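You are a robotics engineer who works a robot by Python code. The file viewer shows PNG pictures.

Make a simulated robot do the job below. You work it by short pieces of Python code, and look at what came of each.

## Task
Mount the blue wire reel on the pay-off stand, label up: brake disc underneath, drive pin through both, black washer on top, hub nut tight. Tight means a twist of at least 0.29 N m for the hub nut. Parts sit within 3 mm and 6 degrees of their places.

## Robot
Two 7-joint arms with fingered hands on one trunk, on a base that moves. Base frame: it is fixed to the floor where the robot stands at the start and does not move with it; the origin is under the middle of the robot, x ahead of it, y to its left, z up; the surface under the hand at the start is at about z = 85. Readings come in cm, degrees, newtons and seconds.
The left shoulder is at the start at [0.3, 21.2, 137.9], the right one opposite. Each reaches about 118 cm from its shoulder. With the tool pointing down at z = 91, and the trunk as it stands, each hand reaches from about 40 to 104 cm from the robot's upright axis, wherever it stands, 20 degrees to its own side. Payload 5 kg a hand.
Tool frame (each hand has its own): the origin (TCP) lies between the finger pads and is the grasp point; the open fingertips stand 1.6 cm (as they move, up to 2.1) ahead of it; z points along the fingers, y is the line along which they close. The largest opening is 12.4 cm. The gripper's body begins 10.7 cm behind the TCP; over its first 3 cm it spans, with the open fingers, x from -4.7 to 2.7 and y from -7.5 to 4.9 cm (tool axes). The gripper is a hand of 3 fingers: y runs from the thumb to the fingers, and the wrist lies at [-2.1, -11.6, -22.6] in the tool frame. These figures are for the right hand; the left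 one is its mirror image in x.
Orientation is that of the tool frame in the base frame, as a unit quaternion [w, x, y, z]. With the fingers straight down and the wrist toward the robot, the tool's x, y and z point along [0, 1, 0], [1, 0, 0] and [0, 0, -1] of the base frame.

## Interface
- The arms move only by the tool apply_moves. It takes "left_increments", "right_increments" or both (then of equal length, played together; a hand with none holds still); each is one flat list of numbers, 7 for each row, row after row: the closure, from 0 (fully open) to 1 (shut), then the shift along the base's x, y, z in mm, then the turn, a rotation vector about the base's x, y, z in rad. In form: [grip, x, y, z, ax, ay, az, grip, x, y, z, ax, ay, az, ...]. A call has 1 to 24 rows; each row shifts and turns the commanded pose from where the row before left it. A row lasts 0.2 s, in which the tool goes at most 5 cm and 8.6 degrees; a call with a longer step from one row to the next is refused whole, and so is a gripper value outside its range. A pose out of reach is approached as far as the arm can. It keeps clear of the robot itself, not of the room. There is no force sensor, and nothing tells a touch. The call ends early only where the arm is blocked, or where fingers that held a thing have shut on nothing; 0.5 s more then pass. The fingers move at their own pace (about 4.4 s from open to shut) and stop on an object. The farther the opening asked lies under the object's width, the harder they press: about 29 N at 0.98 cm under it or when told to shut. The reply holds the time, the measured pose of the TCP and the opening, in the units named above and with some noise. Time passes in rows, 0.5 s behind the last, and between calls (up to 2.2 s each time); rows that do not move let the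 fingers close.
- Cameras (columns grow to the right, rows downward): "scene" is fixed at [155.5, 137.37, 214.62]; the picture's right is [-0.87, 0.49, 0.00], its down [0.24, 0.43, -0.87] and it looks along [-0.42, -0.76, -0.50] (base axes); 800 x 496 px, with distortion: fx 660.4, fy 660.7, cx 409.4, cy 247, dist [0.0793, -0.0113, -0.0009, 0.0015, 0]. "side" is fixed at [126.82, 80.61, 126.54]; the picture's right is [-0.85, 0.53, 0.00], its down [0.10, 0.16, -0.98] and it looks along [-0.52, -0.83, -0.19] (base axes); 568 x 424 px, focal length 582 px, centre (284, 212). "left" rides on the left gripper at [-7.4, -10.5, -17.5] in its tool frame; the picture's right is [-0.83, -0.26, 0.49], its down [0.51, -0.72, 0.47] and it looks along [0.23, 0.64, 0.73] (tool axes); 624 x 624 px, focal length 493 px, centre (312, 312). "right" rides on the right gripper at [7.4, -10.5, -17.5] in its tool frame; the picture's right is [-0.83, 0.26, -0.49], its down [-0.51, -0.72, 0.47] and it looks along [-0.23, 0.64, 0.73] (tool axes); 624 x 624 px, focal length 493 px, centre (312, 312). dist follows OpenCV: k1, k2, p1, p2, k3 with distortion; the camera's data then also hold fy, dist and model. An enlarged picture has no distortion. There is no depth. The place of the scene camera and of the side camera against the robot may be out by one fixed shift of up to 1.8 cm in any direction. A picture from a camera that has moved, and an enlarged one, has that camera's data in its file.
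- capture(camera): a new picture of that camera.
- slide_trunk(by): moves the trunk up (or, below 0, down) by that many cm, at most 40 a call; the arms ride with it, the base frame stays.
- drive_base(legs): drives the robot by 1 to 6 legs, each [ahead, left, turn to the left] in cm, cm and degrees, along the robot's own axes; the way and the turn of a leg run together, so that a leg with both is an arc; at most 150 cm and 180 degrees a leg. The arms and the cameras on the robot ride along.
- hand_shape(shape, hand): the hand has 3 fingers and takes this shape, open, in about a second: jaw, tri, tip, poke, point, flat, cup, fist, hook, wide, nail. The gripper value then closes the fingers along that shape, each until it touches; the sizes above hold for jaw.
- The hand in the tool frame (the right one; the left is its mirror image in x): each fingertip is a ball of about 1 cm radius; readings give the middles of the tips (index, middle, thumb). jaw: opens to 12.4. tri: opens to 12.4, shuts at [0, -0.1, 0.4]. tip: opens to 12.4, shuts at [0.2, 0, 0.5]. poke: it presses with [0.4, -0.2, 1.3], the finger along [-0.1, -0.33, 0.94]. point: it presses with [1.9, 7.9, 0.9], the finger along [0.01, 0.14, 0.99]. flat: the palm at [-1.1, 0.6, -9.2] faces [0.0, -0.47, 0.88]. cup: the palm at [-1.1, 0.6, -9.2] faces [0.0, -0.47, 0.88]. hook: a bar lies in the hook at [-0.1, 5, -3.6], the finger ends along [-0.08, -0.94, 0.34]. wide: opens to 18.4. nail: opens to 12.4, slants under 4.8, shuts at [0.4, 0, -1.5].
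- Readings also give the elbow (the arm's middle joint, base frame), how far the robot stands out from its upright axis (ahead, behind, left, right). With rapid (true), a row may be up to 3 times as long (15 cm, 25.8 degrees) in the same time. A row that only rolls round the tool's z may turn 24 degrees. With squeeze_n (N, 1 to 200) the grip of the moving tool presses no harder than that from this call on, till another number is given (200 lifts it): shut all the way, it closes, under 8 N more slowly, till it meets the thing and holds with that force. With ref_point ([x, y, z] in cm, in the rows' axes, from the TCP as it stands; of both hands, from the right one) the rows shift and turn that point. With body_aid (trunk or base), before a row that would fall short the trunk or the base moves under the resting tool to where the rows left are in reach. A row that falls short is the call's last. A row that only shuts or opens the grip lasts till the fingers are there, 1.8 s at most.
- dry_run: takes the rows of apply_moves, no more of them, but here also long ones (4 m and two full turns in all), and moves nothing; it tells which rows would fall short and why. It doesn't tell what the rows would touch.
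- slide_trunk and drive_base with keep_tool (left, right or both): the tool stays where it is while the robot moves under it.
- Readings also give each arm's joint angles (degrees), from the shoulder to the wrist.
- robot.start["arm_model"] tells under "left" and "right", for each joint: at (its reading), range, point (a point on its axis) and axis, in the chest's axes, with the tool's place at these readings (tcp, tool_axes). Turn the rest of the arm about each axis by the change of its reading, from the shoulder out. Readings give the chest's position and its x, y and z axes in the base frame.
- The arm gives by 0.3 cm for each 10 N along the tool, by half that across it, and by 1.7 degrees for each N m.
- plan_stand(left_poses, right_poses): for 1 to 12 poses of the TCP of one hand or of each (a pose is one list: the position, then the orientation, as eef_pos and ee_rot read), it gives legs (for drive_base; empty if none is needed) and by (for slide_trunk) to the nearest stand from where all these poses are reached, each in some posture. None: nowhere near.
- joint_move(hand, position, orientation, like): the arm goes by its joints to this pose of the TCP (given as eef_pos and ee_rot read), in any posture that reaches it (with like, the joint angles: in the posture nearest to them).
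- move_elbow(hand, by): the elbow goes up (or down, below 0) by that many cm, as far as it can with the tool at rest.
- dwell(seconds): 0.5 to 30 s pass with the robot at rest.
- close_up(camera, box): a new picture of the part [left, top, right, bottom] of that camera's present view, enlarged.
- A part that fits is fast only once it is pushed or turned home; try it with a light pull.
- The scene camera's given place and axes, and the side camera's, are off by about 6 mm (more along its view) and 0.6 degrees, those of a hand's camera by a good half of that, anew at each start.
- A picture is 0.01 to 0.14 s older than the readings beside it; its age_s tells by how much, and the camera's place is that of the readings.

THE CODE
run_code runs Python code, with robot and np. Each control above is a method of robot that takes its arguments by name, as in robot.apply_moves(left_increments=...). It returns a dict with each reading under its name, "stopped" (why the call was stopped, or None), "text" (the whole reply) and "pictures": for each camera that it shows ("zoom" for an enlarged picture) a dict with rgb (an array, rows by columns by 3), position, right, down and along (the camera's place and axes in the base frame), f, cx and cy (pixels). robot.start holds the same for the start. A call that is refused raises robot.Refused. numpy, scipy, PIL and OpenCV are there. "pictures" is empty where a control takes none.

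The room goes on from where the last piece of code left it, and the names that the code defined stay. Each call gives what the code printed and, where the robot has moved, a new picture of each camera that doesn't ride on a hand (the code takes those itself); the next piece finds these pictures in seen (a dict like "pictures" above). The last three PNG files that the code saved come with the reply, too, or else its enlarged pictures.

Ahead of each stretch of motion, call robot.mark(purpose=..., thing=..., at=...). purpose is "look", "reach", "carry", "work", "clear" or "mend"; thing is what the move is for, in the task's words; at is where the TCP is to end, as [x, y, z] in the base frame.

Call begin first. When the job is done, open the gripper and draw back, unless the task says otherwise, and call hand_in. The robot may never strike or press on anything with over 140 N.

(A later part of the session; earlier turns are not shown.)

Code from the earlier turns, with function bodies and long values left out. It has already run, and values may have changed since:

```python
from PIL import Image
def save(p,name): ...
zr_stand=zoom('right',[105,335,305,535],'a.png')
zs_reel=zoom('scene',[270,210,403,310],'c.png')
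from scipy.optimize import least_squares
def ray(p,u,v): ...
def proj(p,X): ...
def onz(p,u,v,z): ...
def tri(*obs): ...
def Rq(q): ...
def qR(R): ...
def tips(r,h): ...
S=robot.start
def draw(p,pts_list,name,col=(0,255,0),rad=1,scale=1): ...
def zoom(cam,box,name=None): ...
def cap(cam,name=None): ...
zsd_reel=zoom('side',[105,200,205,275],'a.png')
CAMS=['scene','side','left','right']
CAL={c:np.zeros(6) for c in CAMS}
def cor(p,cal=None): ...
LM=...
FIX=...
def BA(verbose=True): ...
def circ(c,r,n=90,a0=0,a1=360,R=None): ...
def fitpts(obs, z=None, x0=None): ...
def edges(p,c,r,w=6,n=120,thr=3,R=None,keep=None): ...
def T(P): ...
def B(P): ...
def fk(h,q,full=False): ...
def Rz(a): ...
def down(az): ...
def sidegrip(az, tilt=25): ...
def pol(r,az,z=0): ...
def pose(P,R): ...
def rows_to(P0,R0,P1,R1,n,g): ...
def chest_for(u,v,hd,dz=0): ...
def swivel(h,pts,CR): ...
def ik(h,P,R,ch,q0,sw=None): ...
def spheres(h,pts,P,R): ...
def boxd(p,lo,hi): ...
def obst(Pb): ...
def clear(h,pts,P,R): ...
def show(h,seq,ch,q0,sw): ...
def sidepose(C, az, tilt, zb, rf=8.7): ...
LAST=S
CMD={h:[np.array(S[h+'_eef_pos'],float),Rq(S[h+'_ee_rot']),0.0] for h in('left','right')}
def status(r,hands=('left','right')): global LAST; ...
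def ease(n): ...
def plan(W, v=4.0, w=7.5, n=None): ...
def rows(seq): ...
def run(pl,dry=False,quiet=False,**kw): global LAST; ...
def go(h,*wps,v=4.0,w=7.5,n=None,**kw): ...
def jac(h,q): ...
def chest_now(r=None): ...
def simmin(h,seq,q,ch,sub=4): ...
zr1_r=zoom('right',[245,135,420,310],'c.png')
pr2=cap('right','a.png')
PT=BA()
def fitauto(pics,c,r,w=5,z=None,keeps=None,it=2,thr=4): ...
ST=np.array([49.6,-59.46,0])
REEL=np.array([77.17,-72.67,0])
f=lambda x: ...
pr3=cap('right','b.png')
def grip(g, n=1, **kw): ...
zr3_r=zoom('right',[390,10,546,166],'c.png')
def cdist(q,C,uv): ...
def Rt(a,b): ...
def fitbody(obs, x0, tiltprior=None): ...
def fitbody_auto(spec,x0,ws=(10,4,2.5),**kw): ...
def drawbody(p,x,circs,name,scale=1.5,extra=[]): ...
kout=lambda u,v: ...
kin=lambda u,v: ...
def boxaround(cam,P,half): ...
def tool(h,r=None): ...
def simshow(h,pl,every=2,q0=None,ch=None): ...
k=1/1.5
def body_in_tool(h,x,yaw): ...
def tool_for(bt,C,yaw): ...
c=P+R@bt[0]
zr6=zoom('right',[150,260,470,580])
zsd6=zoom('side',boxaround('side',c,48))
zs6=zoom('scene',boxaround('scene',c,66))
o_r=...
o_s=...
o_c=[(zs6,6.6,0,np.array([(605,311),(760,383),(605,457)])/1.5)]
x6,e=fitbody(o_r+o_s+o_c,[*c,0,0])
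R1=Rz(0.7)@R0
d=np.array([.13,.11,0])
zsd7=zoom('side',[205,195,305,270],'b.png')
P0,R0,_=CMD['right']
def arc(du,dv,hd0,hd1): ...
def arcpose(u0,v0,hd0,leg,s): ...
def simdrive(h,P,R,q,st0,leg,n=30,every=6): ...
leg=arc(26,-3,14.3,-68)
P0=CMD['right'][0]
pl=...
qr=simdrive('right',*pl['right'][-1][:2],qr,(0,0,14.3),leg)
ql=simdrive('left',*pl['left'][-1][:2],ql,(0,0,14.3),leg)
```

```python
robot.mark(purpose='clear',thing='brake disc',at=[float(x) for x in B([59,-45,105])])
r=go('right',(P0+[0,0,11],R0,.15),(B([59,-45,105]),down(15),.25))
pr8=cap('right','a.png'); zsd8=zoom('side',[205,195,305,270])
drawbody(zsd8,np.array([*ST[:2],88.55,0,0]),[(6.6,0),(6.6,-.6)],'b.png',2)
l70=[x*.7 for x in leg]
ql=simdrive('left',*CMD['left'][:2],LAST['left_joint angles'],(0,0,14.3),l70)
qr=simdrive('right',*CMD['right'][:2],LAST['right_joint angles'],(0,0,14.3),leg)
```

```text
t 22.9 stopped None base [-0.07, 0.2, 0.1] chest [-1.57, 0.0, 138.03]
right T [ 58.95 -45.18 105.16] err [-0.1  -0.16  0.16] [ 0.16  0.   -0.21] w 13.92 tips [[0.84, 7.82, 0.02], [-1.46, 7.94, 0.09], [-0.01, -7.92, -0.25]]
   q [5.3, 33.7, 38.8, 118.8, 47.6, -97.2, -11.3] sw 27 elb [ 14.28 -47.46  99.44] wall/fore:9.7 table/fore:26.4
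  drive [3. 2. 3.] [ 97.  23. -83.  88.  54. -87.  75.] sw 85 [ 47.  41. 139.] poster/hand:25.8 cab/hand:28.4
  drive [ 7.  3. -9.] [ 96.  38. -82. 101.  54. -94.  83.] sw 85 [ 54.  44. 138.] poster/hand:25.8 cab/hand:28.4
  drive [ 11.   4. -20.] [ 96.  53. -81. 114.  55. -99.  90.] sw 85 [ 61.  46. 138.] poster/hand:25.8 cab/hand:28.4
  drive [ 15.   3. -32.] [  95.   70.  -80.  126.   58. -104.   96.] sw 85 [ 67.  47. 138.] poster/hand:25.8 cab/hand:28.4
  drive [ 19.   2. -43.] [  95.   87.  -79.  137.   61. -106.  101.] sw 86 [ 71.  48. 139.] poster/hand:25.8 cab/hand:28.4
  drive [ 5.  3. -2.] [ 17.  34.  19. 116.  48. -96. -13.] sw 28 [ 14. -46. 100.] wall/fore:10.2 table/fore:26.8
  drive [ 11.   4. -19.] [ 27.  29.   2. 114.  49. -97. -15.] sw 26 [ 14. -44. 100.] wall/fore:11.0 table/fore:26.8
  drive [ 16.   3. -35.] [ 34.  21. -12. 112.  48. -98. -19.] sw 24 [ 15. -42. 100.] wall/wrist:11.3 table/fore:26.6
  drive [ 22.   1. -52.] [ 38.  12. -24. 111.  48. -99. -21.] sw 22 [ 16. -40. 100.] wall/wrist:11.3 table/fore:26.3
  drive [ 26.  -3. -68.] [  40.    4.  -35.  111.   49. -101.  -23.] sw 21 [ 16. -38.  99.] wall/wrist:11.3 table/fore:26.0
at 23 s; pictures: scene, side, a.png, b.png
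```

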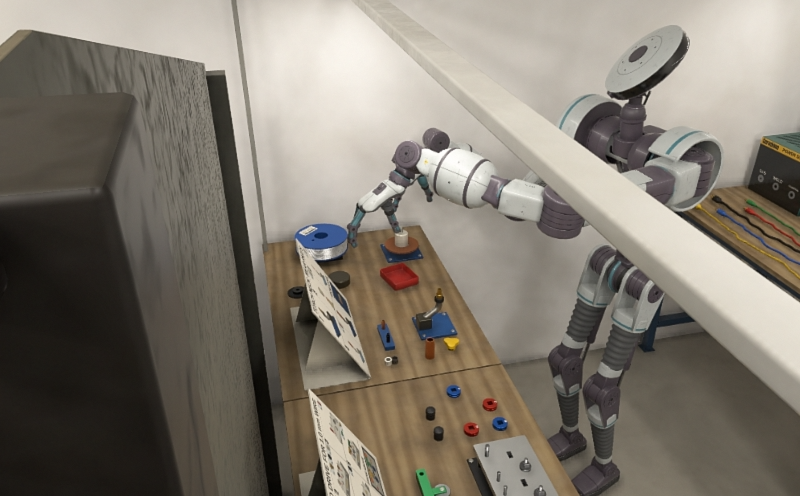

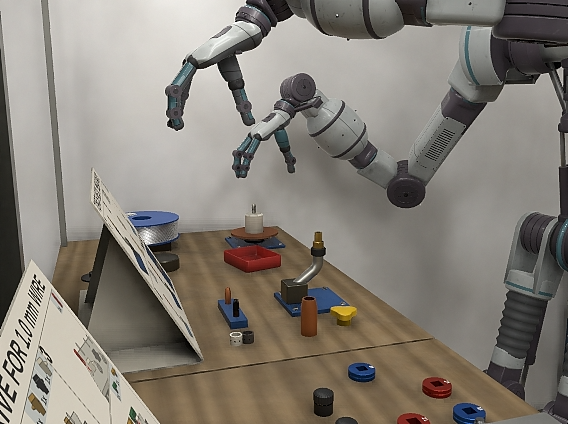

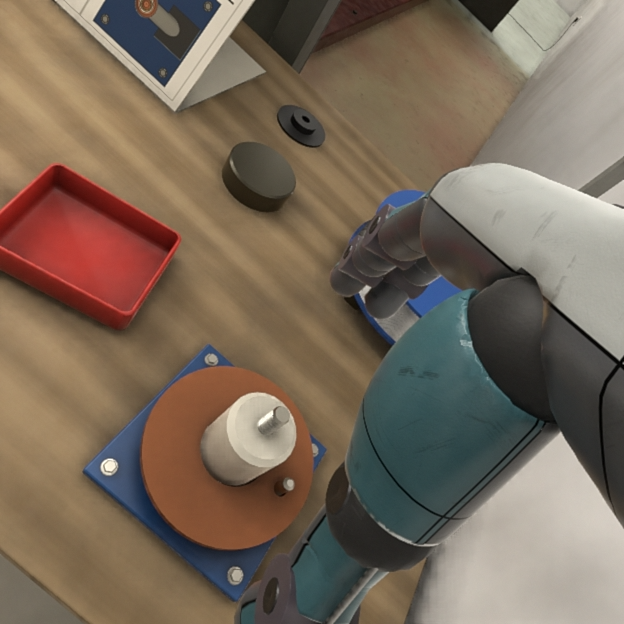

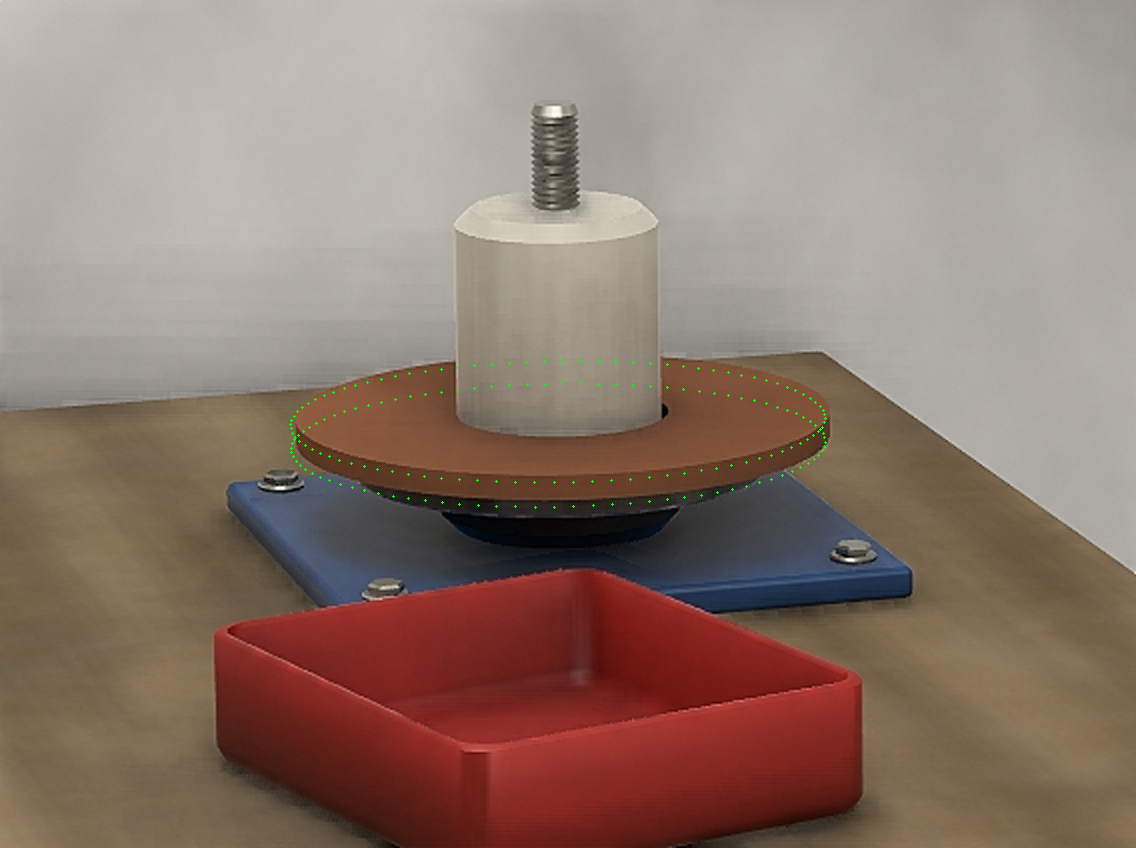

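```python
zr8=zoom('right',[75,335,345,605],'a.png'); zr8p=zoom('right',[220,395,324,499],'b.png')
robot.mark(purpose='reach',thing='blue wire reel',at=[float(x) for x in REEL+pol(6.1,30,92)])
l65=[float(x*.65) for x in leg]
r=robot.drive_base(legs=[l65],keep_tool='both'); status(r); print(arcpose(0,0,14.3,leg,.65),T([*r['robot x, y, heading'][:2],0]),r['robot x, y, heading'][2]+14.3)
```

```text
t 31.1 stopped None base [18.02, -1.88, -53.1] chest [16.81, -0.67, 138.15]
left T [ 83.19   5.29 121.58] err [0.24 0.71 0.  ] [0.08 0.08 0.32] w 12.37 tips [[-0.88, 7.2, 0.34], [1.63, 7.14, 0.54], [0.03, -7.24, 0.2]]
   q [93.7, 80.5, -77.5, 133.3, 59.4, -105.7, 98.9] sw 85 elb [ 69.21  48.24 138.02] poster/hand:25.8 cab/hand:28.3
right T [ 59.56 -44.61 104.94] err [ 0.64  0.24 -0.06] [0.08 0.08 0.6 ] w 13.9 tips [[0.84, 7.82, 0.02], [-1.46, 7.94, 0.09], [-0.01, -7.92, -0.25]]
   q [35.9, 18.7, -14.6, 111.7, 48.2, -98.6, -19.4] sw 24 elb [ 15.67 -41.29  99.81] wall/wrist:11.6 table/fore:26.2
(np.float64(17.73411612178802), np.float64(2.4357536970730487), -39.19499999999999) [17.93  2.63  0.  ] -38.8
at 31 s; pictures: scene, side, a.png, b.png
```

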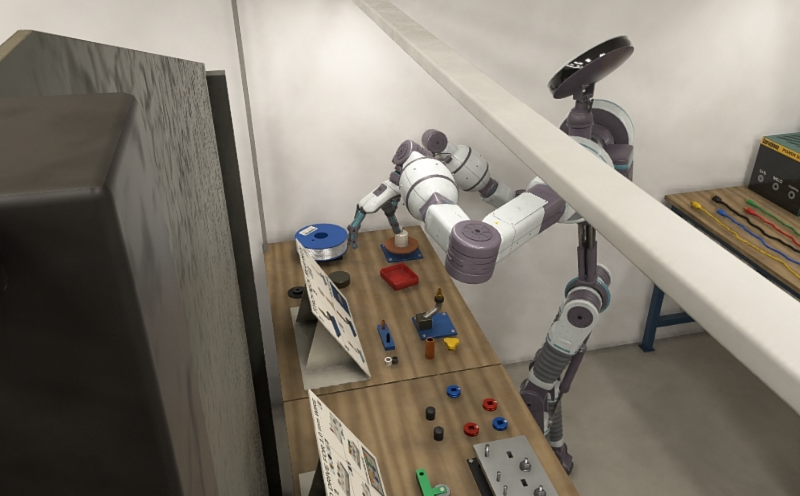

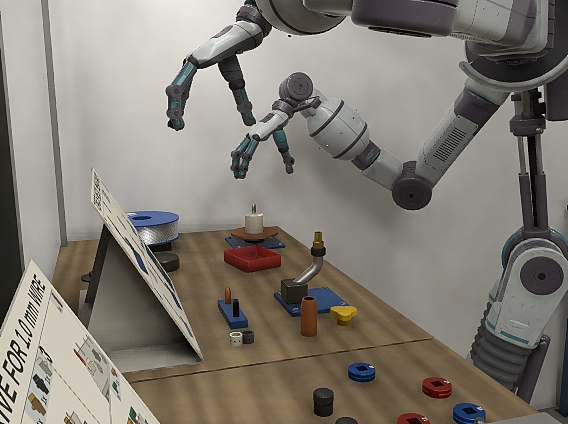

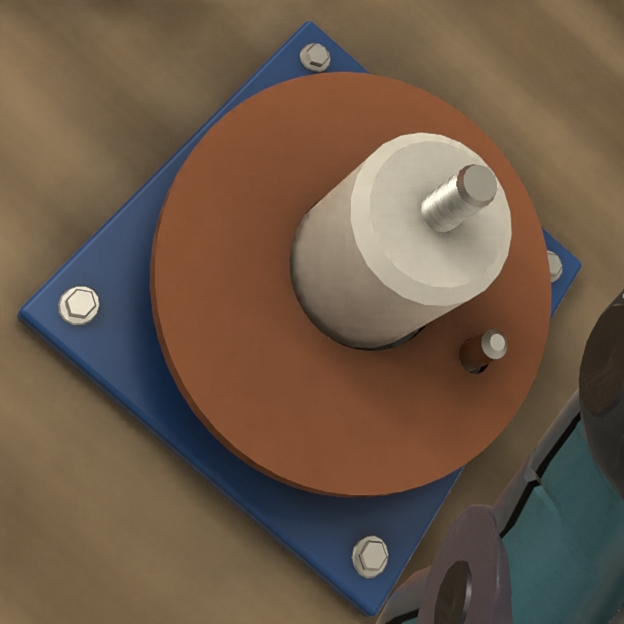

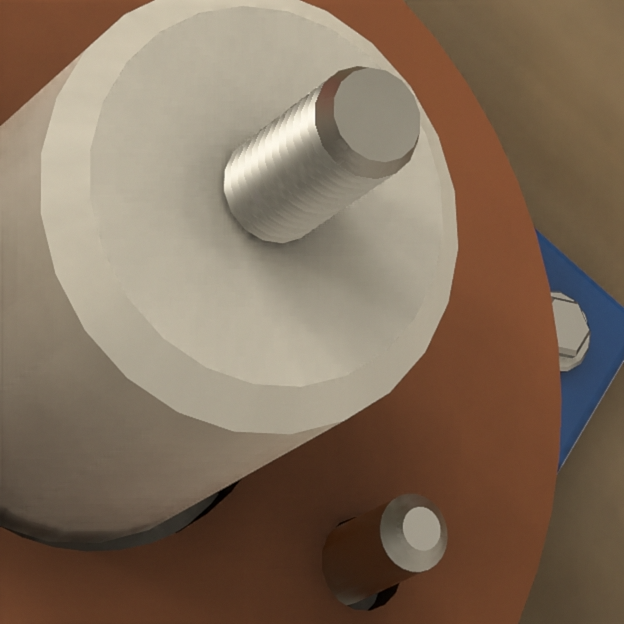

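```python
def base_now(): 
    b=LAST['robot x, y, heading']; t=T([b[0],b[1],0]); return t[0],t[1],b[2]+14.3
def sync(*hs):
    for h in hs: CMD[h][0],CMD[h][1]=tool(h)
u,v,hd=base_now()
r=robot.drive_base(legs=[[float(x) for x in arc(26-u,-3-v,hd,-68)]],keep_tool='right'); status(r); sync('left','right'); print(base_now())
pl1=cap('left','a.png'); zr9=zoom('right',[75,335,345,605]); 
draw(cor(zr9),[PT[k_] for k_ in('stud','b1','b2','b3','b4')],'b.png',scale=1.5,rad=2)
```

```text
t 36.0 stopped None base [24.25, -9.39, -81.9] chest [24.11, -7.55, 138.12]
left T [ 84.28 -32.6  121.6 ] err [ -8.06 -36.28   0.02] [  0.18   0.14 -28.92] w 12.37 tips [[-0.88, 7.2, 0.34], [1.63, 7.14, 0.54], [0.03, -7.24, 0.2]]
   q [93.8, 80.5, -77.5, 133.3, 59.4, -105.7, 98.9] sw 85 elb [ 93.2   11.84 138.05] cab/elbow:14.9 poster/elbow:20.9
right T [ 59.46 -44.67 105.15] err [0.53 0.21 0.15] [-0.24 -0.08  0.43] w 13.9 tips [[0.84, 7.82, 0.02], [-1.46, 7.94, 0.09], [-0.01, -7.92, -0.25]]
   q [39.8, 2.9, -35.4, 110.8, 48.2, -100.6, -23.7] sw 21 elb [ 16.8  -37.88  99.42] wall/wrist:11.8 table/fore:25.7
(np.float64(25.817952216083143), np.float64(-3.1093316593839897), -67.60000000000001)
at 36 s; pictures: scene, side, a.png, b.png
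```

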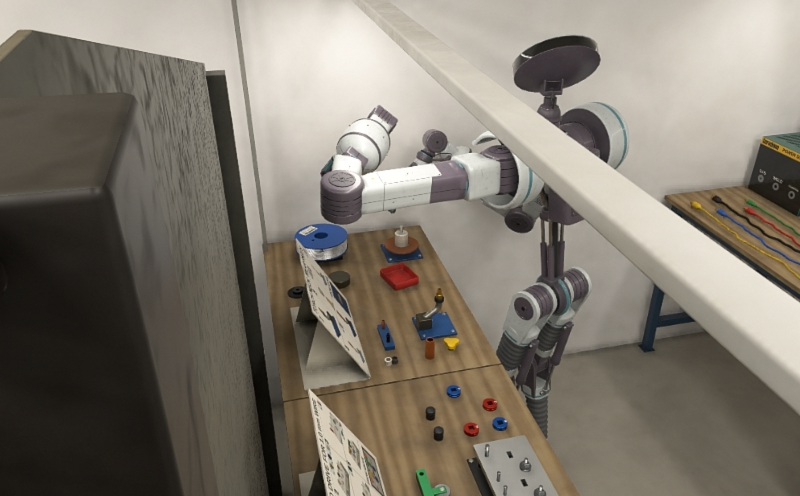

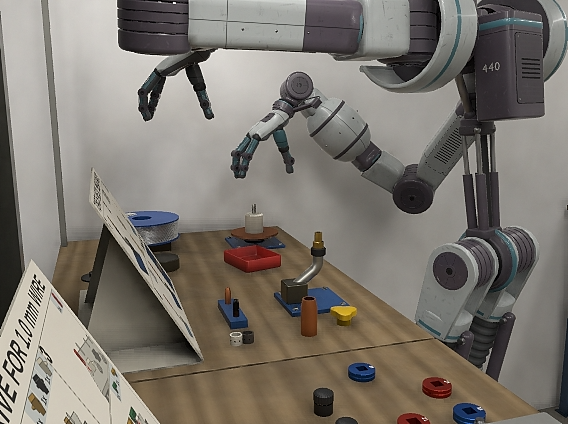

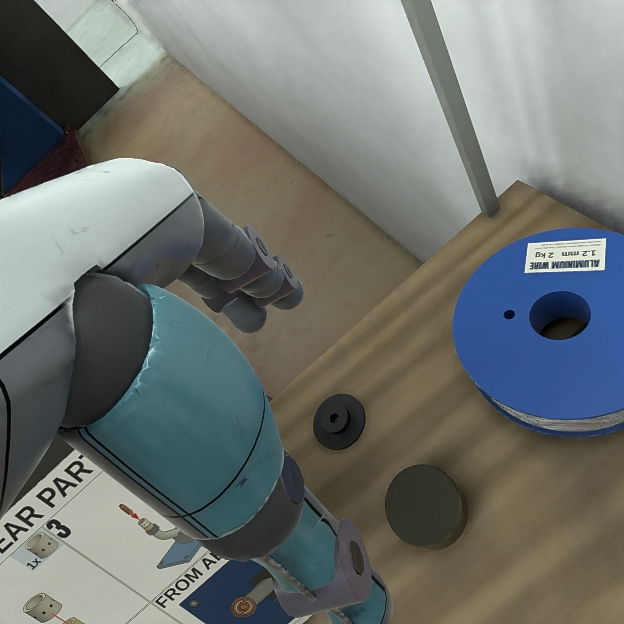

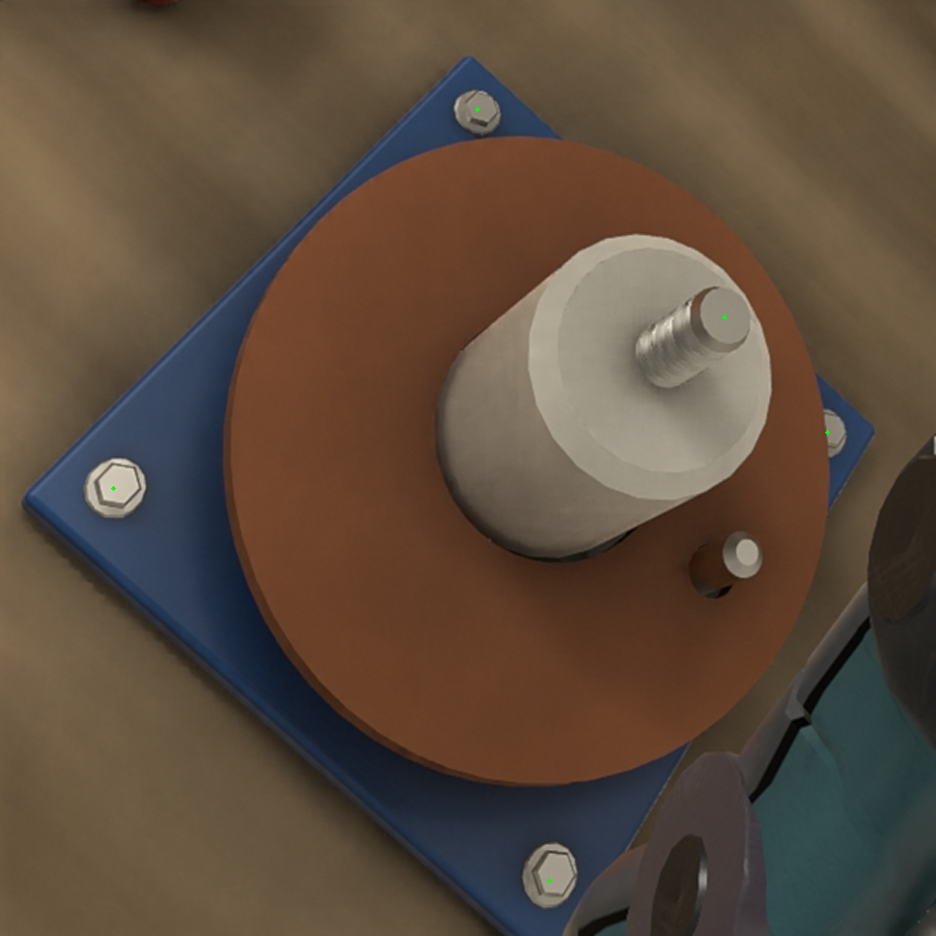

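```python
zl1=zoom('left',[490,225,614,349],'a.png'); zl1w=zoom('left',[290,370,394,474],'b.png')
print('block far corner',T(tri((cor(pr2),246.5,239.5),(cor(pr3),303,166))[0]),T(onz(cor(pr2),370.5,352.5,85.1)),T(REEL))
AZ0=35
robot.mark(purpose='reach',thing='blue wire reel',at=[float(x) for x in REEL+pol(6.05,AZ0,92.35)])
pl=plan({'left':[(REEL+pol(6.05,AZ0,104)+B([-1.5,2,0]),down(AZ0-4),.23),(REEL+pol(6.05,AZ0,97),down(AZ0),.23)]})
simshow('left',pl,3)
r=run(pl)
pl2=cap('left','c.png')
```

```text
block far corner [ 99.58 -45.17  85.53] [ 85.74 -45.66  85.1 ] [ 92.73 -51.36   0.  ]
2 [ 89. -38. 117.] [  90.   73.  -81.  120.   55. -108.  109.] sw 87 [ 94.   5. 136.] cab/elbow:14.5 wall/cam:18.5
5 [ 95. -44. 108.] [  85.   62.  -83.  101.   54. -110.  124.] sw 88 [ 93.  -3. 133.] wall/cam:8.9 cab/elbow:15.4
8 [ 97. -48.  98.] [  79.   54.  -85.   86.   54. -106.  133.] sw 90 [ 91.  -9. 129.] wall/cam:4.0 poster/elbow:14.1
9 [ 98. -48.  97.] [  78.   53.  -85.   84.   53. -105.  133.] sw 90 [ 90.  -9. 128.] wall/cam:3.7 poster/elbow:13.9
t 38.6 stopped None base [24.26, -9.39, -81.9] chest [24.12, -7.52, 138.16]
left T [ 97.57 -48.    96.94] err [-0.14 -0.08 -0.06] [-0.1  -0.35  0.08] w 9.37 tips [[-0.76, 5.72, 0.49], [1.46, 5.67, 0.47], [-0.04, -5.83, 0.31]]
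   q [77.9, 53.0, -84.5, 84.0, 53.0, -105.7, 133.3] sw 90 elb [ 90.46  -9.7  128.01] wall/cam:3.6 poster/elbow:13.8
at 39 s; pictures: scene, side, a.png, b.png, c.png
```

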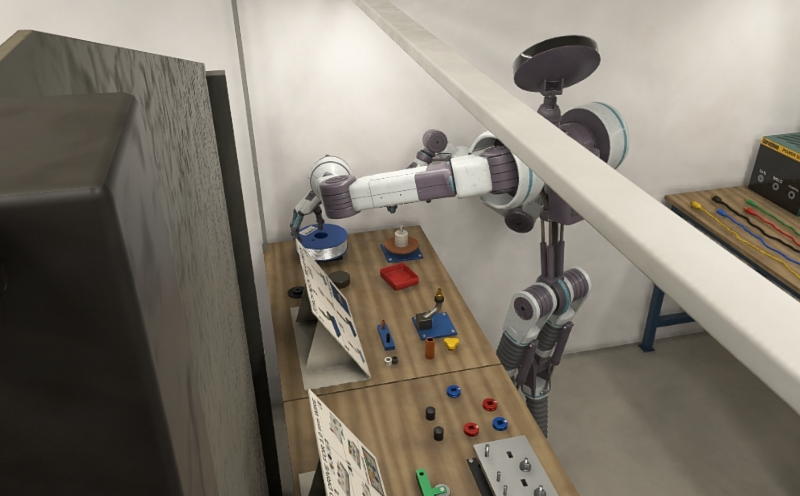

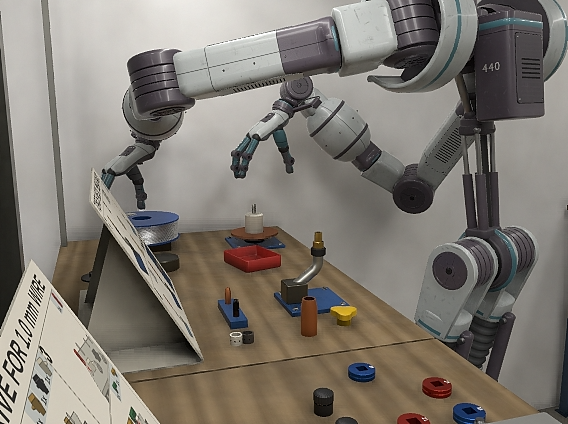

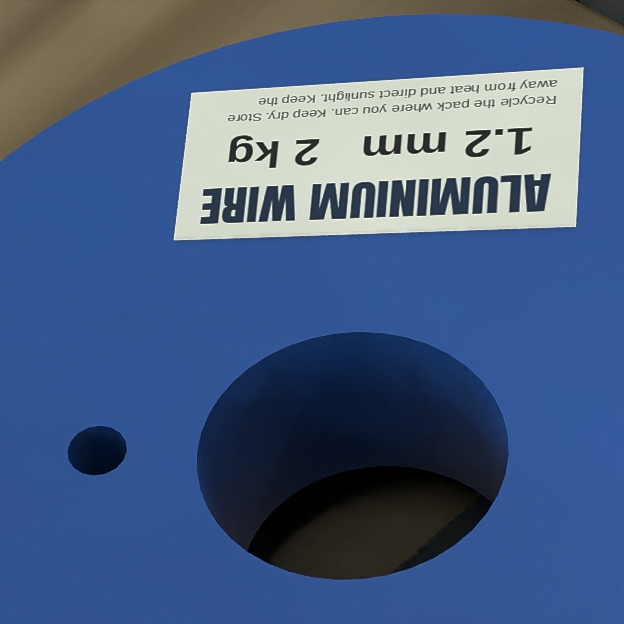

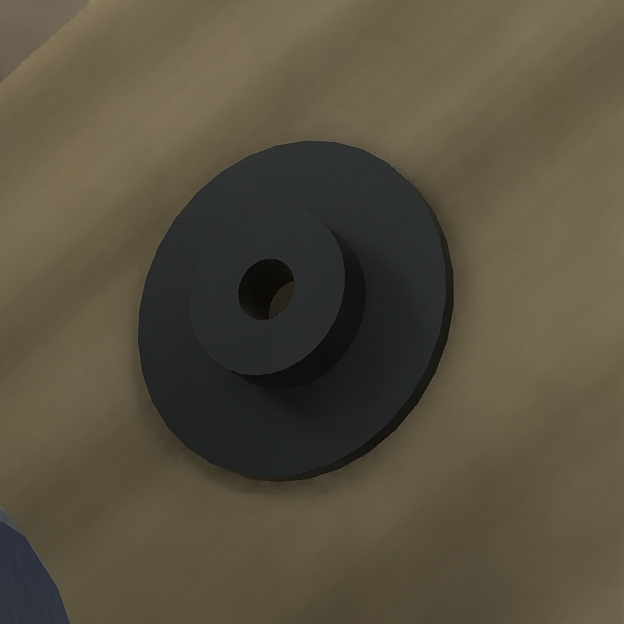

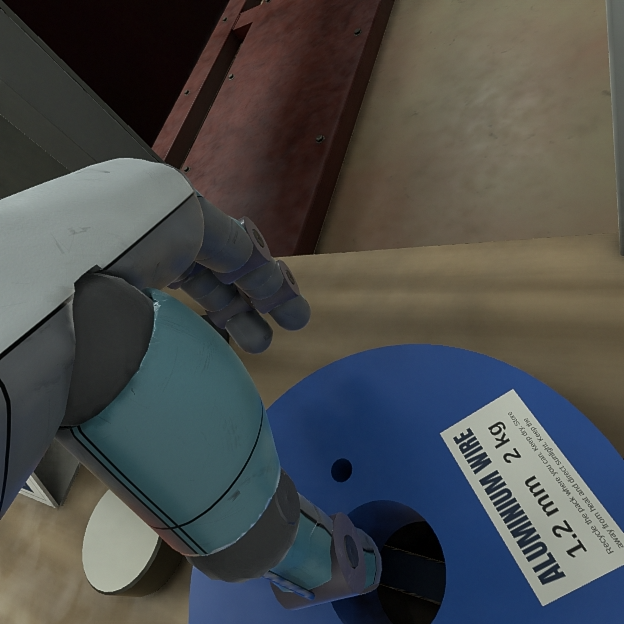

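```python
zl2=zoom('left',[320,380,564,624],'a.png')
LM['rpin']+= [(zl1,97.3,450.5),(zr3_r,170,339),(pl2,342,470)]
LM['lab1']+=[(zl1,174,240),(zr3_r,148.5,168),(pl2,440,432.3)]; LM['lab2']+=[(zl1,191.5,93),(zr3_r,102,41),(pl2,513,389.5)]; LM['lab3']+=[(zl1,577,226.5),(zr3_r,436,322),(pl2,543,606)]
LM['whole'].append((zl1w,266.5,289))
LM['stud']+=[(zr8p,376.5,115),(zr9,724.5/1.5,316.5/1.5),(zr6,527/1.5,424/1.5)]; LM['pin']=[(zr_stand,487.7,352.3),(zr8p,421,528),(zr9,747/1.5,551.5/1.5)]
LM['b1']+=[(zr8,317.5,55),(zr9,480.5/1.5,108/1.5)]; LM['b2']+=[(zr8,81,303.5),(zr9,117/1.5,485/1.5)]; LM['b4']+=[(zr8,373,555.5),(zr9,553/1.5,874/1.5)]
PT=BA()
zb=zoom('side',[90,130,200,212]); draw(cor(zb),[tips(LAST,'left')],'b.png',scale=2,rad=2)
draw(cor(pl2),[tips(LAST,'left'),circ(REEL+[0,0,93.37],10),circ(REEL+[0,0,93.37],2.6)],'c.png',scale=1.5)
```

```text
stud [ 49.61 -59.43  96.56] [0.07 0.03 0.07 0.06 0.11 0.05 0.06]
b1 [ 56.7  -55.27  86.3 ] [0.05 0.01 0.01 0.09 0.08 0.13 0.05]
b2 [ 45.46 -52.39  86.28] [0.08 0.03 0.03 0.08 0.13 0.07]
b3 [ 53.79 -66.48  86.31] [0.05 0.02 0.02 0.06]
b4 [ 42.51 -63.57  86.35] [0.04 0.03 0.12 0.11]
dpin [ 76.12 -48.17  88.57] [0.06 0.01 0.01 0.11 0.04]
tip [ 79.21 -16.96  89.71] [0.06 0.04 0.01 0.02]
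tip2 [ 80.98 -10.19  89.74] [0.01 0.03 0.04]
nozzle [72.46  0.74 91.49] [0. 0.]
reelc [ 77.17 -72.65  93.51] [0.01 0.01]
whole [ 95.01 -51.87  86.59] [0.06 0.02 0.14 0.06]
rpin [ 81.16 -70.84  93.5 ] [0.02 0.05 0.05 0.03 0.07 0.02]
lab1 [ 82.38 -75.59  93.54] [0.07 0.05 0.03 0.01 0.04 0.05]
lab2 [ 83.92 -78.82  93.56] [0.07 0.01 0.08 0.02 0.04 0.01]
lab3 [ 76.05 -78.64  93.51] [0.08 0.05 0.01 0.03 0.06 0.01]
pin [ 48.28 -63.55  90.9 ] [0.02 0.11 0.1 ]
fix side [-0.08  0.01]
fix side [ 0.13 -0.05]
fix side [0.   0.06]
fix side [-0.06 -0.01]
fix scene [-0.04  0.05]
fix scene [ 0.09 -0.02]
{'scene': array([ 0.05,  1.05,  1.3 ,  0.4 , -0.06,  0.02]), 'side': array([-0.48,  0.74,  1.19, -0.34,  0.23,  0.44]), 'left': array([ 0.21,  0.05, -0.09,  0.14, -0.12, -0.25]), 'right': array([-0.19, -0.16, -0.31, -0.23, -0.01,  0.1 ])} [-0.14 -0.63 -1.12]
at 39 s; pictures: a.png, b.png, c.png
```

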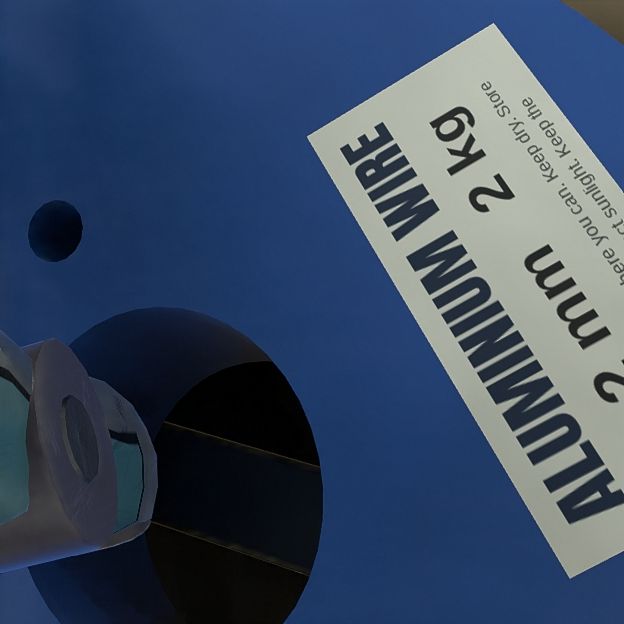

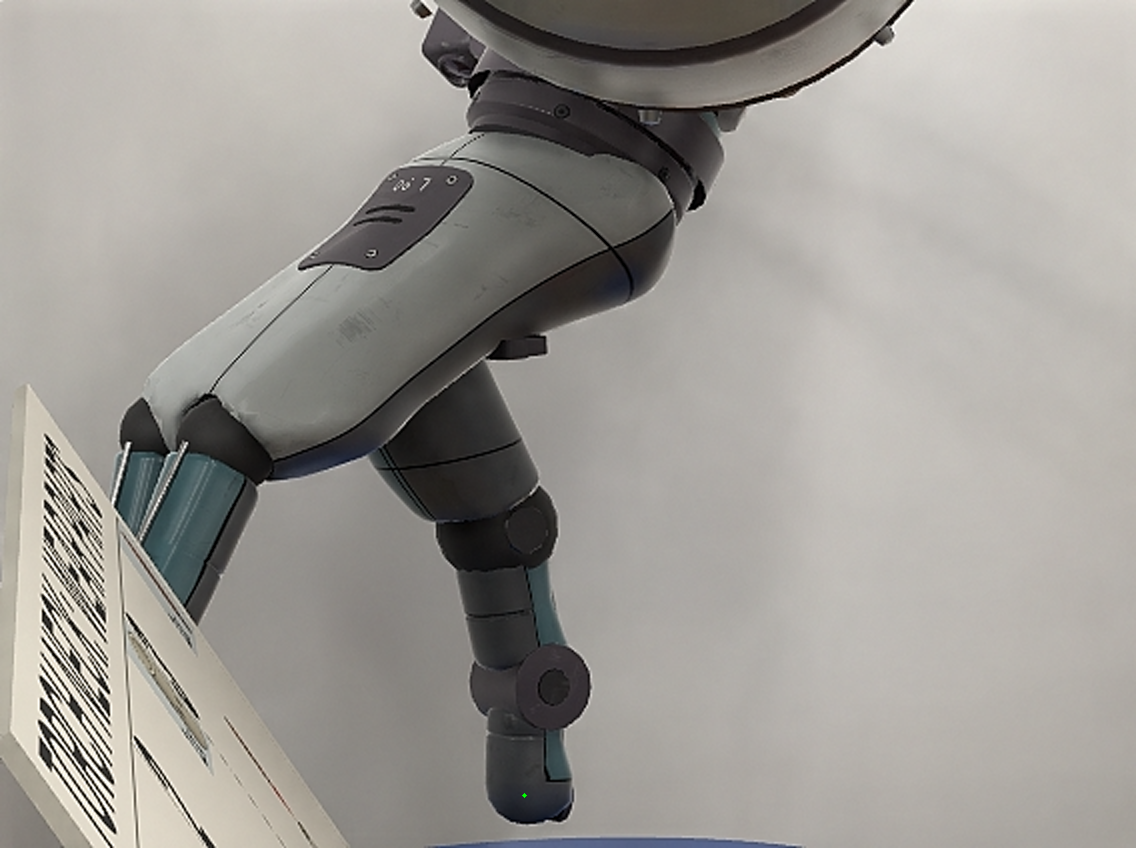

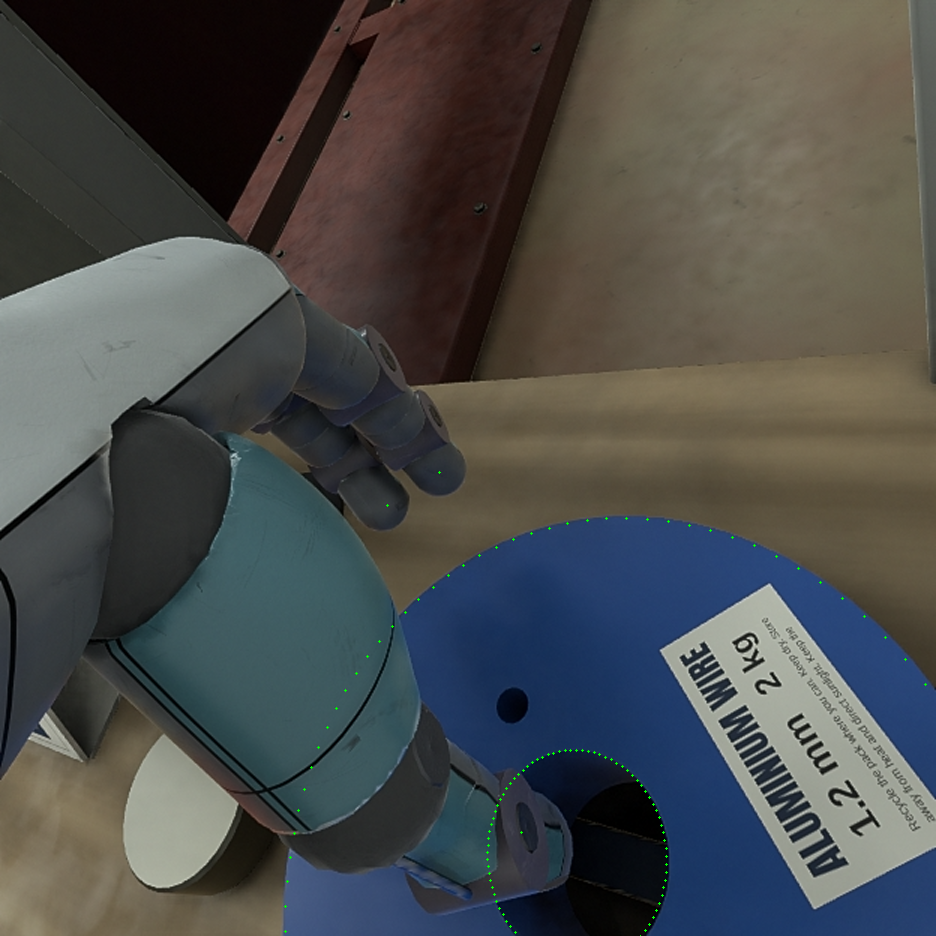

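```python
for uv in [(165,422),(320,466),(152,521),(308,574)]: print(T(onz(cor(zl2),*uv,87.95)-REEL))
for uv in [(395,572),(478,496),(490,505)]: print(T(onz(cor(zl1),*uv,87.95)-REEL),T(onz(cor(zl1),*uv,85.2)-REEL))
def bright(p,box,name,gain=3,s=4):
    a=np.asarray(p['rgb'])[box[1]:box[3],box[0]:box[2]].astype(float)/255; a=np.clip(a**0.5*gain/2,0,1)
    Image.fromarray((a*255).astype(np.uint8)).resize(((box[2]-box[0])*s,(box[3]-box[1])*s),Image.BICUBIC).save(name)
bright(zl1,[190,320,520,590],'a.png',s=3); bright(zr1_r,[60,420,400,624],'b.png',s=3)
FIX.append((zb,524/2,787/2,tips(LAST,'left')[2]))
def BA2():
    names=list(LM); X0=np.array([PT[n] if n in PT else tri(*[(cor(p),u,v) for p,u,v in LM[n]])[0] for n in names])
    Rs={c:np.stack([S['pictures'][c][k] for k in('right','down','along')],1) for c in('scene','side')}
    keys=sorted({tuple(np.round(p['position'],2)) for n in names for p,_,_ in LM[n] if p['cam'] in('left','right')}); nk=len(keys)
    pics={id(p):p for n in names for p,_,_ in LM[n]}; pics.update({id(f[0]):f[0] for f in FIX})
    def res(x,rep=False):
        cal={c:x[6*i:6*i+6] for i,c in enumerate(CAMS)}; sh=x[24:27]; E=x[27:27+6*nk].reshape(-1,6); X=x[27+6*nk:].reshape(-1,3); out=[]
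        for c in('scene','side'): out+=list((cal[c][:3]-Rs[c].T@sh)/np.array([.35,.35,.6]))+list(cal[c][3:]/.4)
        for c in('left','right'): out+=list(cal[c][:3]/np.array([.2,.2,.3]))+list(cal[c][3:]/.25)
        out+=list(sh)+list((E/np.array([.03]*3+[.1]*3)).ravel()); Q={}
        for i,p in pics.items():
            c=dict(cal)
            if p['cam'] in('left','right'): c[p['cam']]=cal[p['cam']]+E[keys.index(tuple(np.round(p['position'],2)))]
            Q[i]=cor(p,c)
        for n,P in zip(names,X):
            e=[]
            for p,u,v in LM[n]:
                q=Q[id(p)]; r=(proj(q,P)[0]-[u,v])/p['f']*np.linalg.norm(P-q['position']); out+=list(r/(0.05 if p['cam']=='scene' else 0.03)); e.append(np.linalg.norm(r))
            if rep: print(n,P,np.array(e))
        for p,u,v,P in FIX:
            q=Q[id(p)]; r=(proj(q,P)[0]-[u,v])/p['f']*np.linalg.norm(P-q['position']); out+=list(r/0.12)
            if rep: print('fix',p['cam'],r)
        for grp in(['b1','b2','b3','b4'],['reelc','rpin','lab1','lab2','lab3']):
            z=np.array([X[names.index(n),2] for n in grp]); out+=list((z-z.mean())/.02)
        return np.array(out)
    x0=np.concatenate([np.concatenate([CAL[c] for c in CAMS]),np.zeros(3+6*nk),X0.ravel()])
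    s=least_squares(res,x0,max_nfev=15)
    for i,c in enumerate(CAMS): CAL[c]=s.x[6*i:6*i+6].copy()
    res(s.x,True); print(CAL); sd=np.sqrt(np.diag(np.linalg.inv(s.jac.T@s.jac))); print('sd',sd[27+6*nk:30+6*nk],sd[-3:])
    return dict(zip(names,s.x[27+6*nk:].reshape(-1,3)))
PT=BA2()
```

```text
[ 0.93  2.35 87.95]
[ 0.96 -0.88 87.95]
[-0.87  2.21 87.95]
[-0.86 -0.96 87.95]
[-0.06 -0.41 87.95] [ 1.06 -1.2  85.2 ]
[ 0.01 -2.67 87.95] [ 1.13 -3.58 85.2 ]
[-0.29 -2.66 87.95] [ 0.82 -3.56 85.2 ]
stud [ 49.6  -59.44  96.46] [0.03 0.02 0.07 0.   0.01 0.01 0.01]
b1 [ 56.69 -55.26  86.2 ] [0.01 0.   0.01 0.01 0.01 0.01 0.01]
b2 [ 45.42 -52.37  86.2 ] [0.01 0.02 0.04 0.01 0.01 0.01]
b3 [ 53.78 -66.5   86.2 ] [0.01 0.01 0.04 0.  ]
b4 [ 42.52 -63.6   86.21] [0.01 0.06 0.01 0.01]
dpin [ 76.11 -48.14  88.47] [0.   0.01 0.01 0.01 0.02]
tip [ 79.14 -16.94  89.67] [0.01 0.   0.01 0.01]
tip2 [ 80.89 -10.17  89.67] [0.   0.04 0.02]
nozzle [72.37  0.79 91.48] [0. 0.]
reelc [ 77.22 -72.61  93.39] [0.   0.01]
whole [ 95.06 -51.82  86.48] [0.01 0.03 0.01 0.01]
rpin [ 81.21 -70.81  93.38] [0.03 0.01 0.01 0.01 0.01 0.02]
lab1 [ 82.43 -75.56  93.4 ] [0.   0.03 0.03 0.   0.02 0.04]
lab2 [ 83.98 -78.79  93.4 ] [0.02 0.04 0.09 0.02 0.   0.02]
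lab3 [ 76.11 -78.6   93.39] [0.01 0.06 0.   0.02 0.01 0.  ]
pin [ 48.49 -63.73  90.33] [0.01 0.02 0.01]
fix side [-0.1   0.02]
fix side [ 0.1  -0.04]
fix side [0.01 0.01]
fix side [-0.05 -0.05]
fix scene [-0.07  0.05]
fix scene [ 0.06 -0.01]
fix side [0.03 0.08]
{'scene': array([ 0.19,  0.71,  1.11,  0.31, -0.09, -0.08]), 'side': array([-0.33,  0.59,  1.03, -0.41,  0.18,  0.35]), 'left': array([ 0.22,  0.01,  0.11, -0.01, -0.02, -0.13]), 'right': array([-0.19, -0.06, -0.3 , -0.14, -0.1 ,  0.02])}
sd [0.04 0.04 0.06] [0.17 0.15 0.38]
at 39 s; pictures: a.png, b.png
```

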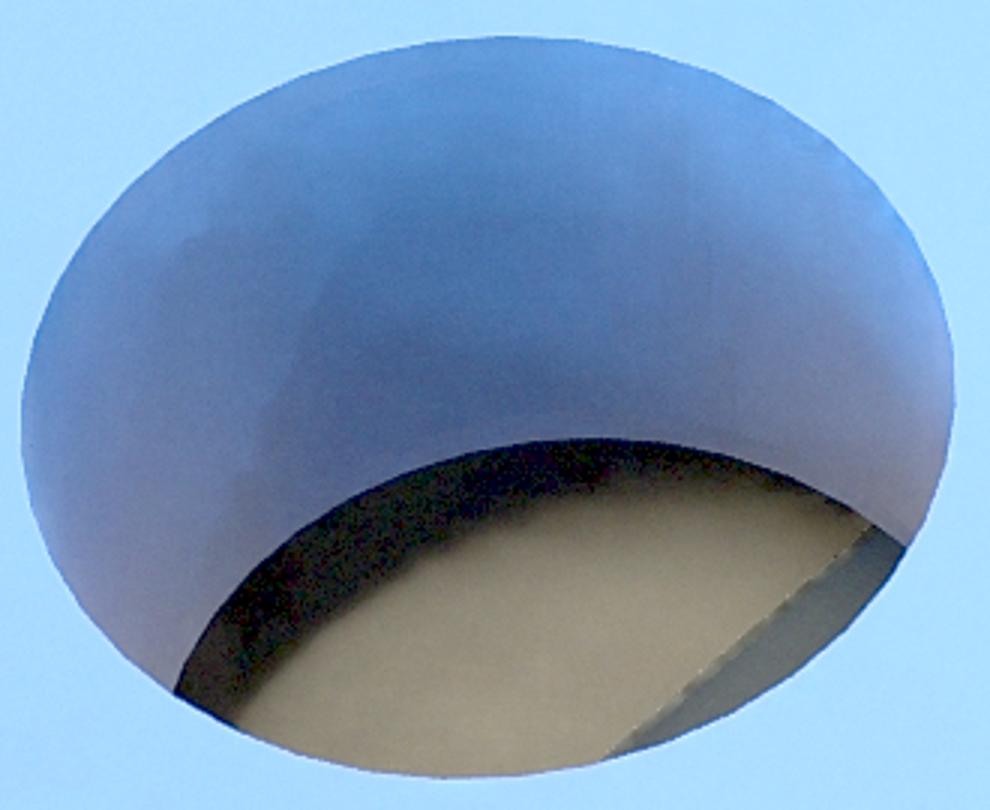

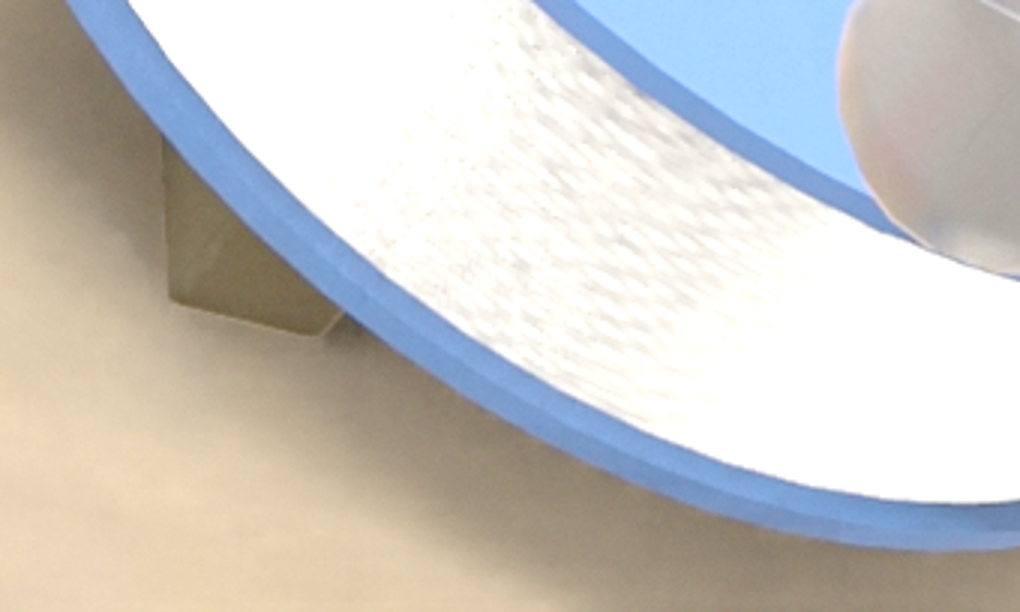

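```python
REEL=np.array([77.2,-72.64,0]); ZT=93.39
r=go('left',(REEL+pol(6.05,AZ0,92.08),down(AZ0),.23),v=1.8,quiet=True)
r=grip({'left':1.0},squeeze_n=200)
print(T(tips(r,'left')-REEL))
pl3=cap('left'); draw(cor(pl3),[tips(LAST,'left'),circ(REEL+[0,0,ZT],10),circ(REEL+[0,0,ZT],2.6)]+[PT[k_] for k_ in('lab1','lab2','rpin')],'a.png',scale=1.5)
```

```text
t 41.7 stopped None base [24.26, -9.39, -81.9] chest [24.13, -7.56, 138.15]
left T [ 97.58 -47.96  92.1 ] err [-0.15 -0.08  0.02] [-0.13 -0.19  0.08] w 6.59 tips [[-0.88, 4.63, 0.48], [1.64, 4.68, 0.41], [0.05, -3.94, 0.34]]
   q [75.2, 51.5, -85.8, 81.2, 52.0, -101.8, 134.5] sw 92 elb [ 89.65  -9.84 126.33] wall/cam:3.6 poster/elbow:12.9
[[ 9.13  5.3  91.63]
 [ 7.72  7.39 91.7 ]
 [ 1.58  1.13 91.75]]
at 42 s; pictures: scene, side, a.png
```

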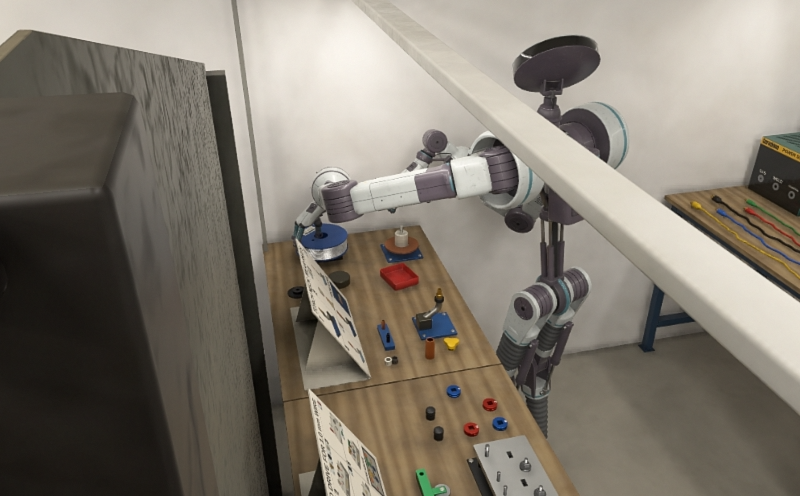

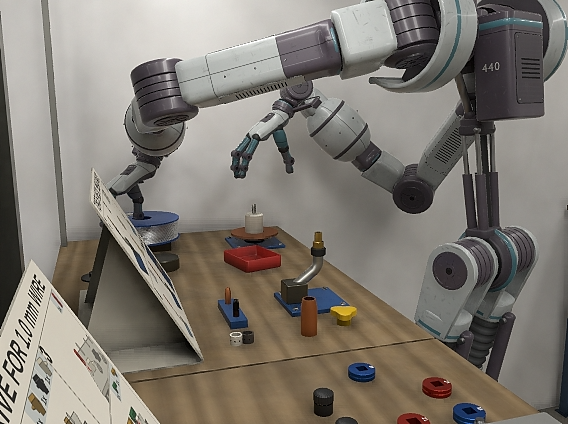

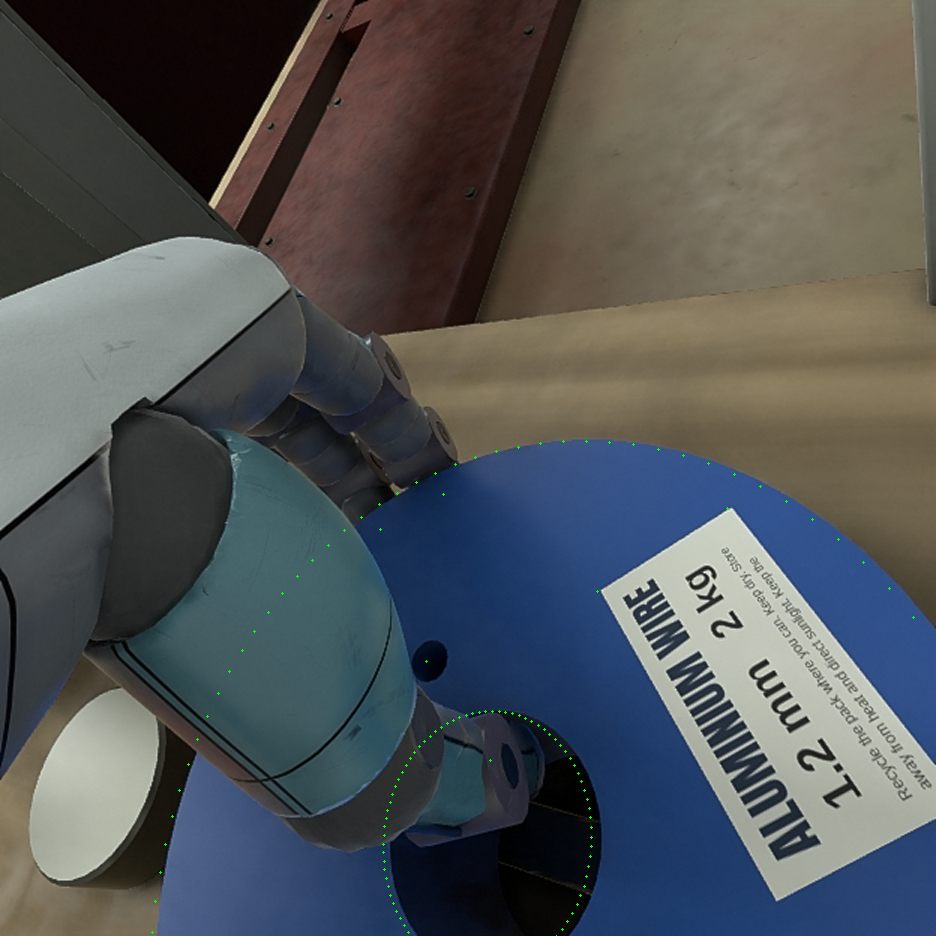

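```python
def turnseq(h,C,ang,n,shift=(0,0,0),g=None):
    P0,R0,g0=CMD[h]; C=np.array([C[0],C[1],0.]); 
    return [(C+Rz(ang*s)@(P0-C)+np.array(shift)*s,Rz(ang*s)@R0,g0 if g is None else g) for s in ease(n)]
# reel model: label corners and pin hole in the reel's frame (x toward the pin hole)
d=PT['rpin'][:2]-REEL[:2]; YAW0=np.degrees(np.arctan2(d[1],d[0])); print(YAW0,np.hypot(*d))
xr,e,n=fitbody_auto([(zl1,2.6,0,None),(zr3_r,2.6,0,None),(zs_reel,2.6,0,None),(zsd_reel,2.6,0,None)],[*REEL[:2],ZT,0,0],ws=(6,3),tiltprior=1); print(xr,e,n)
REEL=np.array([xr[0],xr[1],0]); d=PT['rpin'][:2]-REEL[:2]; YAW0=np.degrees(np.arctan2(d[1],d[0])); print(YAW0,np.hypot(*d))
RM={k_:Rz(-YAW0)@(PT[k_]-REEL-[0,0,ZT]) for k_ in('lab1','lab2','lab3','rpin')}; RM['lab4']=RM['lab2']+RM['lab3']-RM['lab1']; print(RM)
robot.mark(purpose='work',thing='blue wire reel',at=[float(x) for x in REEL+B([0,1.3,0])+pol(6.05,AZ0-138,92.1)])
r=run({'left':turnseq('left',REEL,-50,10,B([0,.7,0]))})
pl4=cap('left'); C=REEL+B([0,.7,ZT]); draw(cor(pl4),[tips(LAST,'left'),circ(C,10),circ(C,2.6)]+[C+Rz(YAW0-50)@x for x in RM.values()],'a.png',scale=1.5)
```

```text
24.589631611608848 4.407063166182659
[ 77.18 -72.69  93.36   0.01  -0.01] 0.010479547326713636 [44, 10, 120, 120]
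25.06126814324626 4.4411354567044405
{'lab1': array([ 3.53, -4.83,  0.01]), 'lab2': array([ 3.57, -8.41,  0.01]), 'lab3': array([-3.48, -4.9 , -0.  ]), 'rpin': array([ 4.44,  0.  , -0.01]), 'lab4': array([-3.45, -8.48,  0.  ])}
t 44.1 stopped None base [24.25, -9.4, -82.0] chest [24.09, -7.69, 138.04]
left T [ 98.44 -52.54  92.1 ] err [-0.27 -0.28  0.02] [0.  0.  1.4] w 6.33 tips [[-0.88, 4.63, 0.48], [1.45, 4.64, 0.44], [-0.15, -3.89, 0.3]]
   q [76.8, 58.0, -90.0, 88.4, 40.9, -74.2, 97.6] sw 96 elb [ 91.31  -5.81 128.05] wall/cam:7.1 post/hand:11.2
at 44 s; pictures: scene, side, a.png
```

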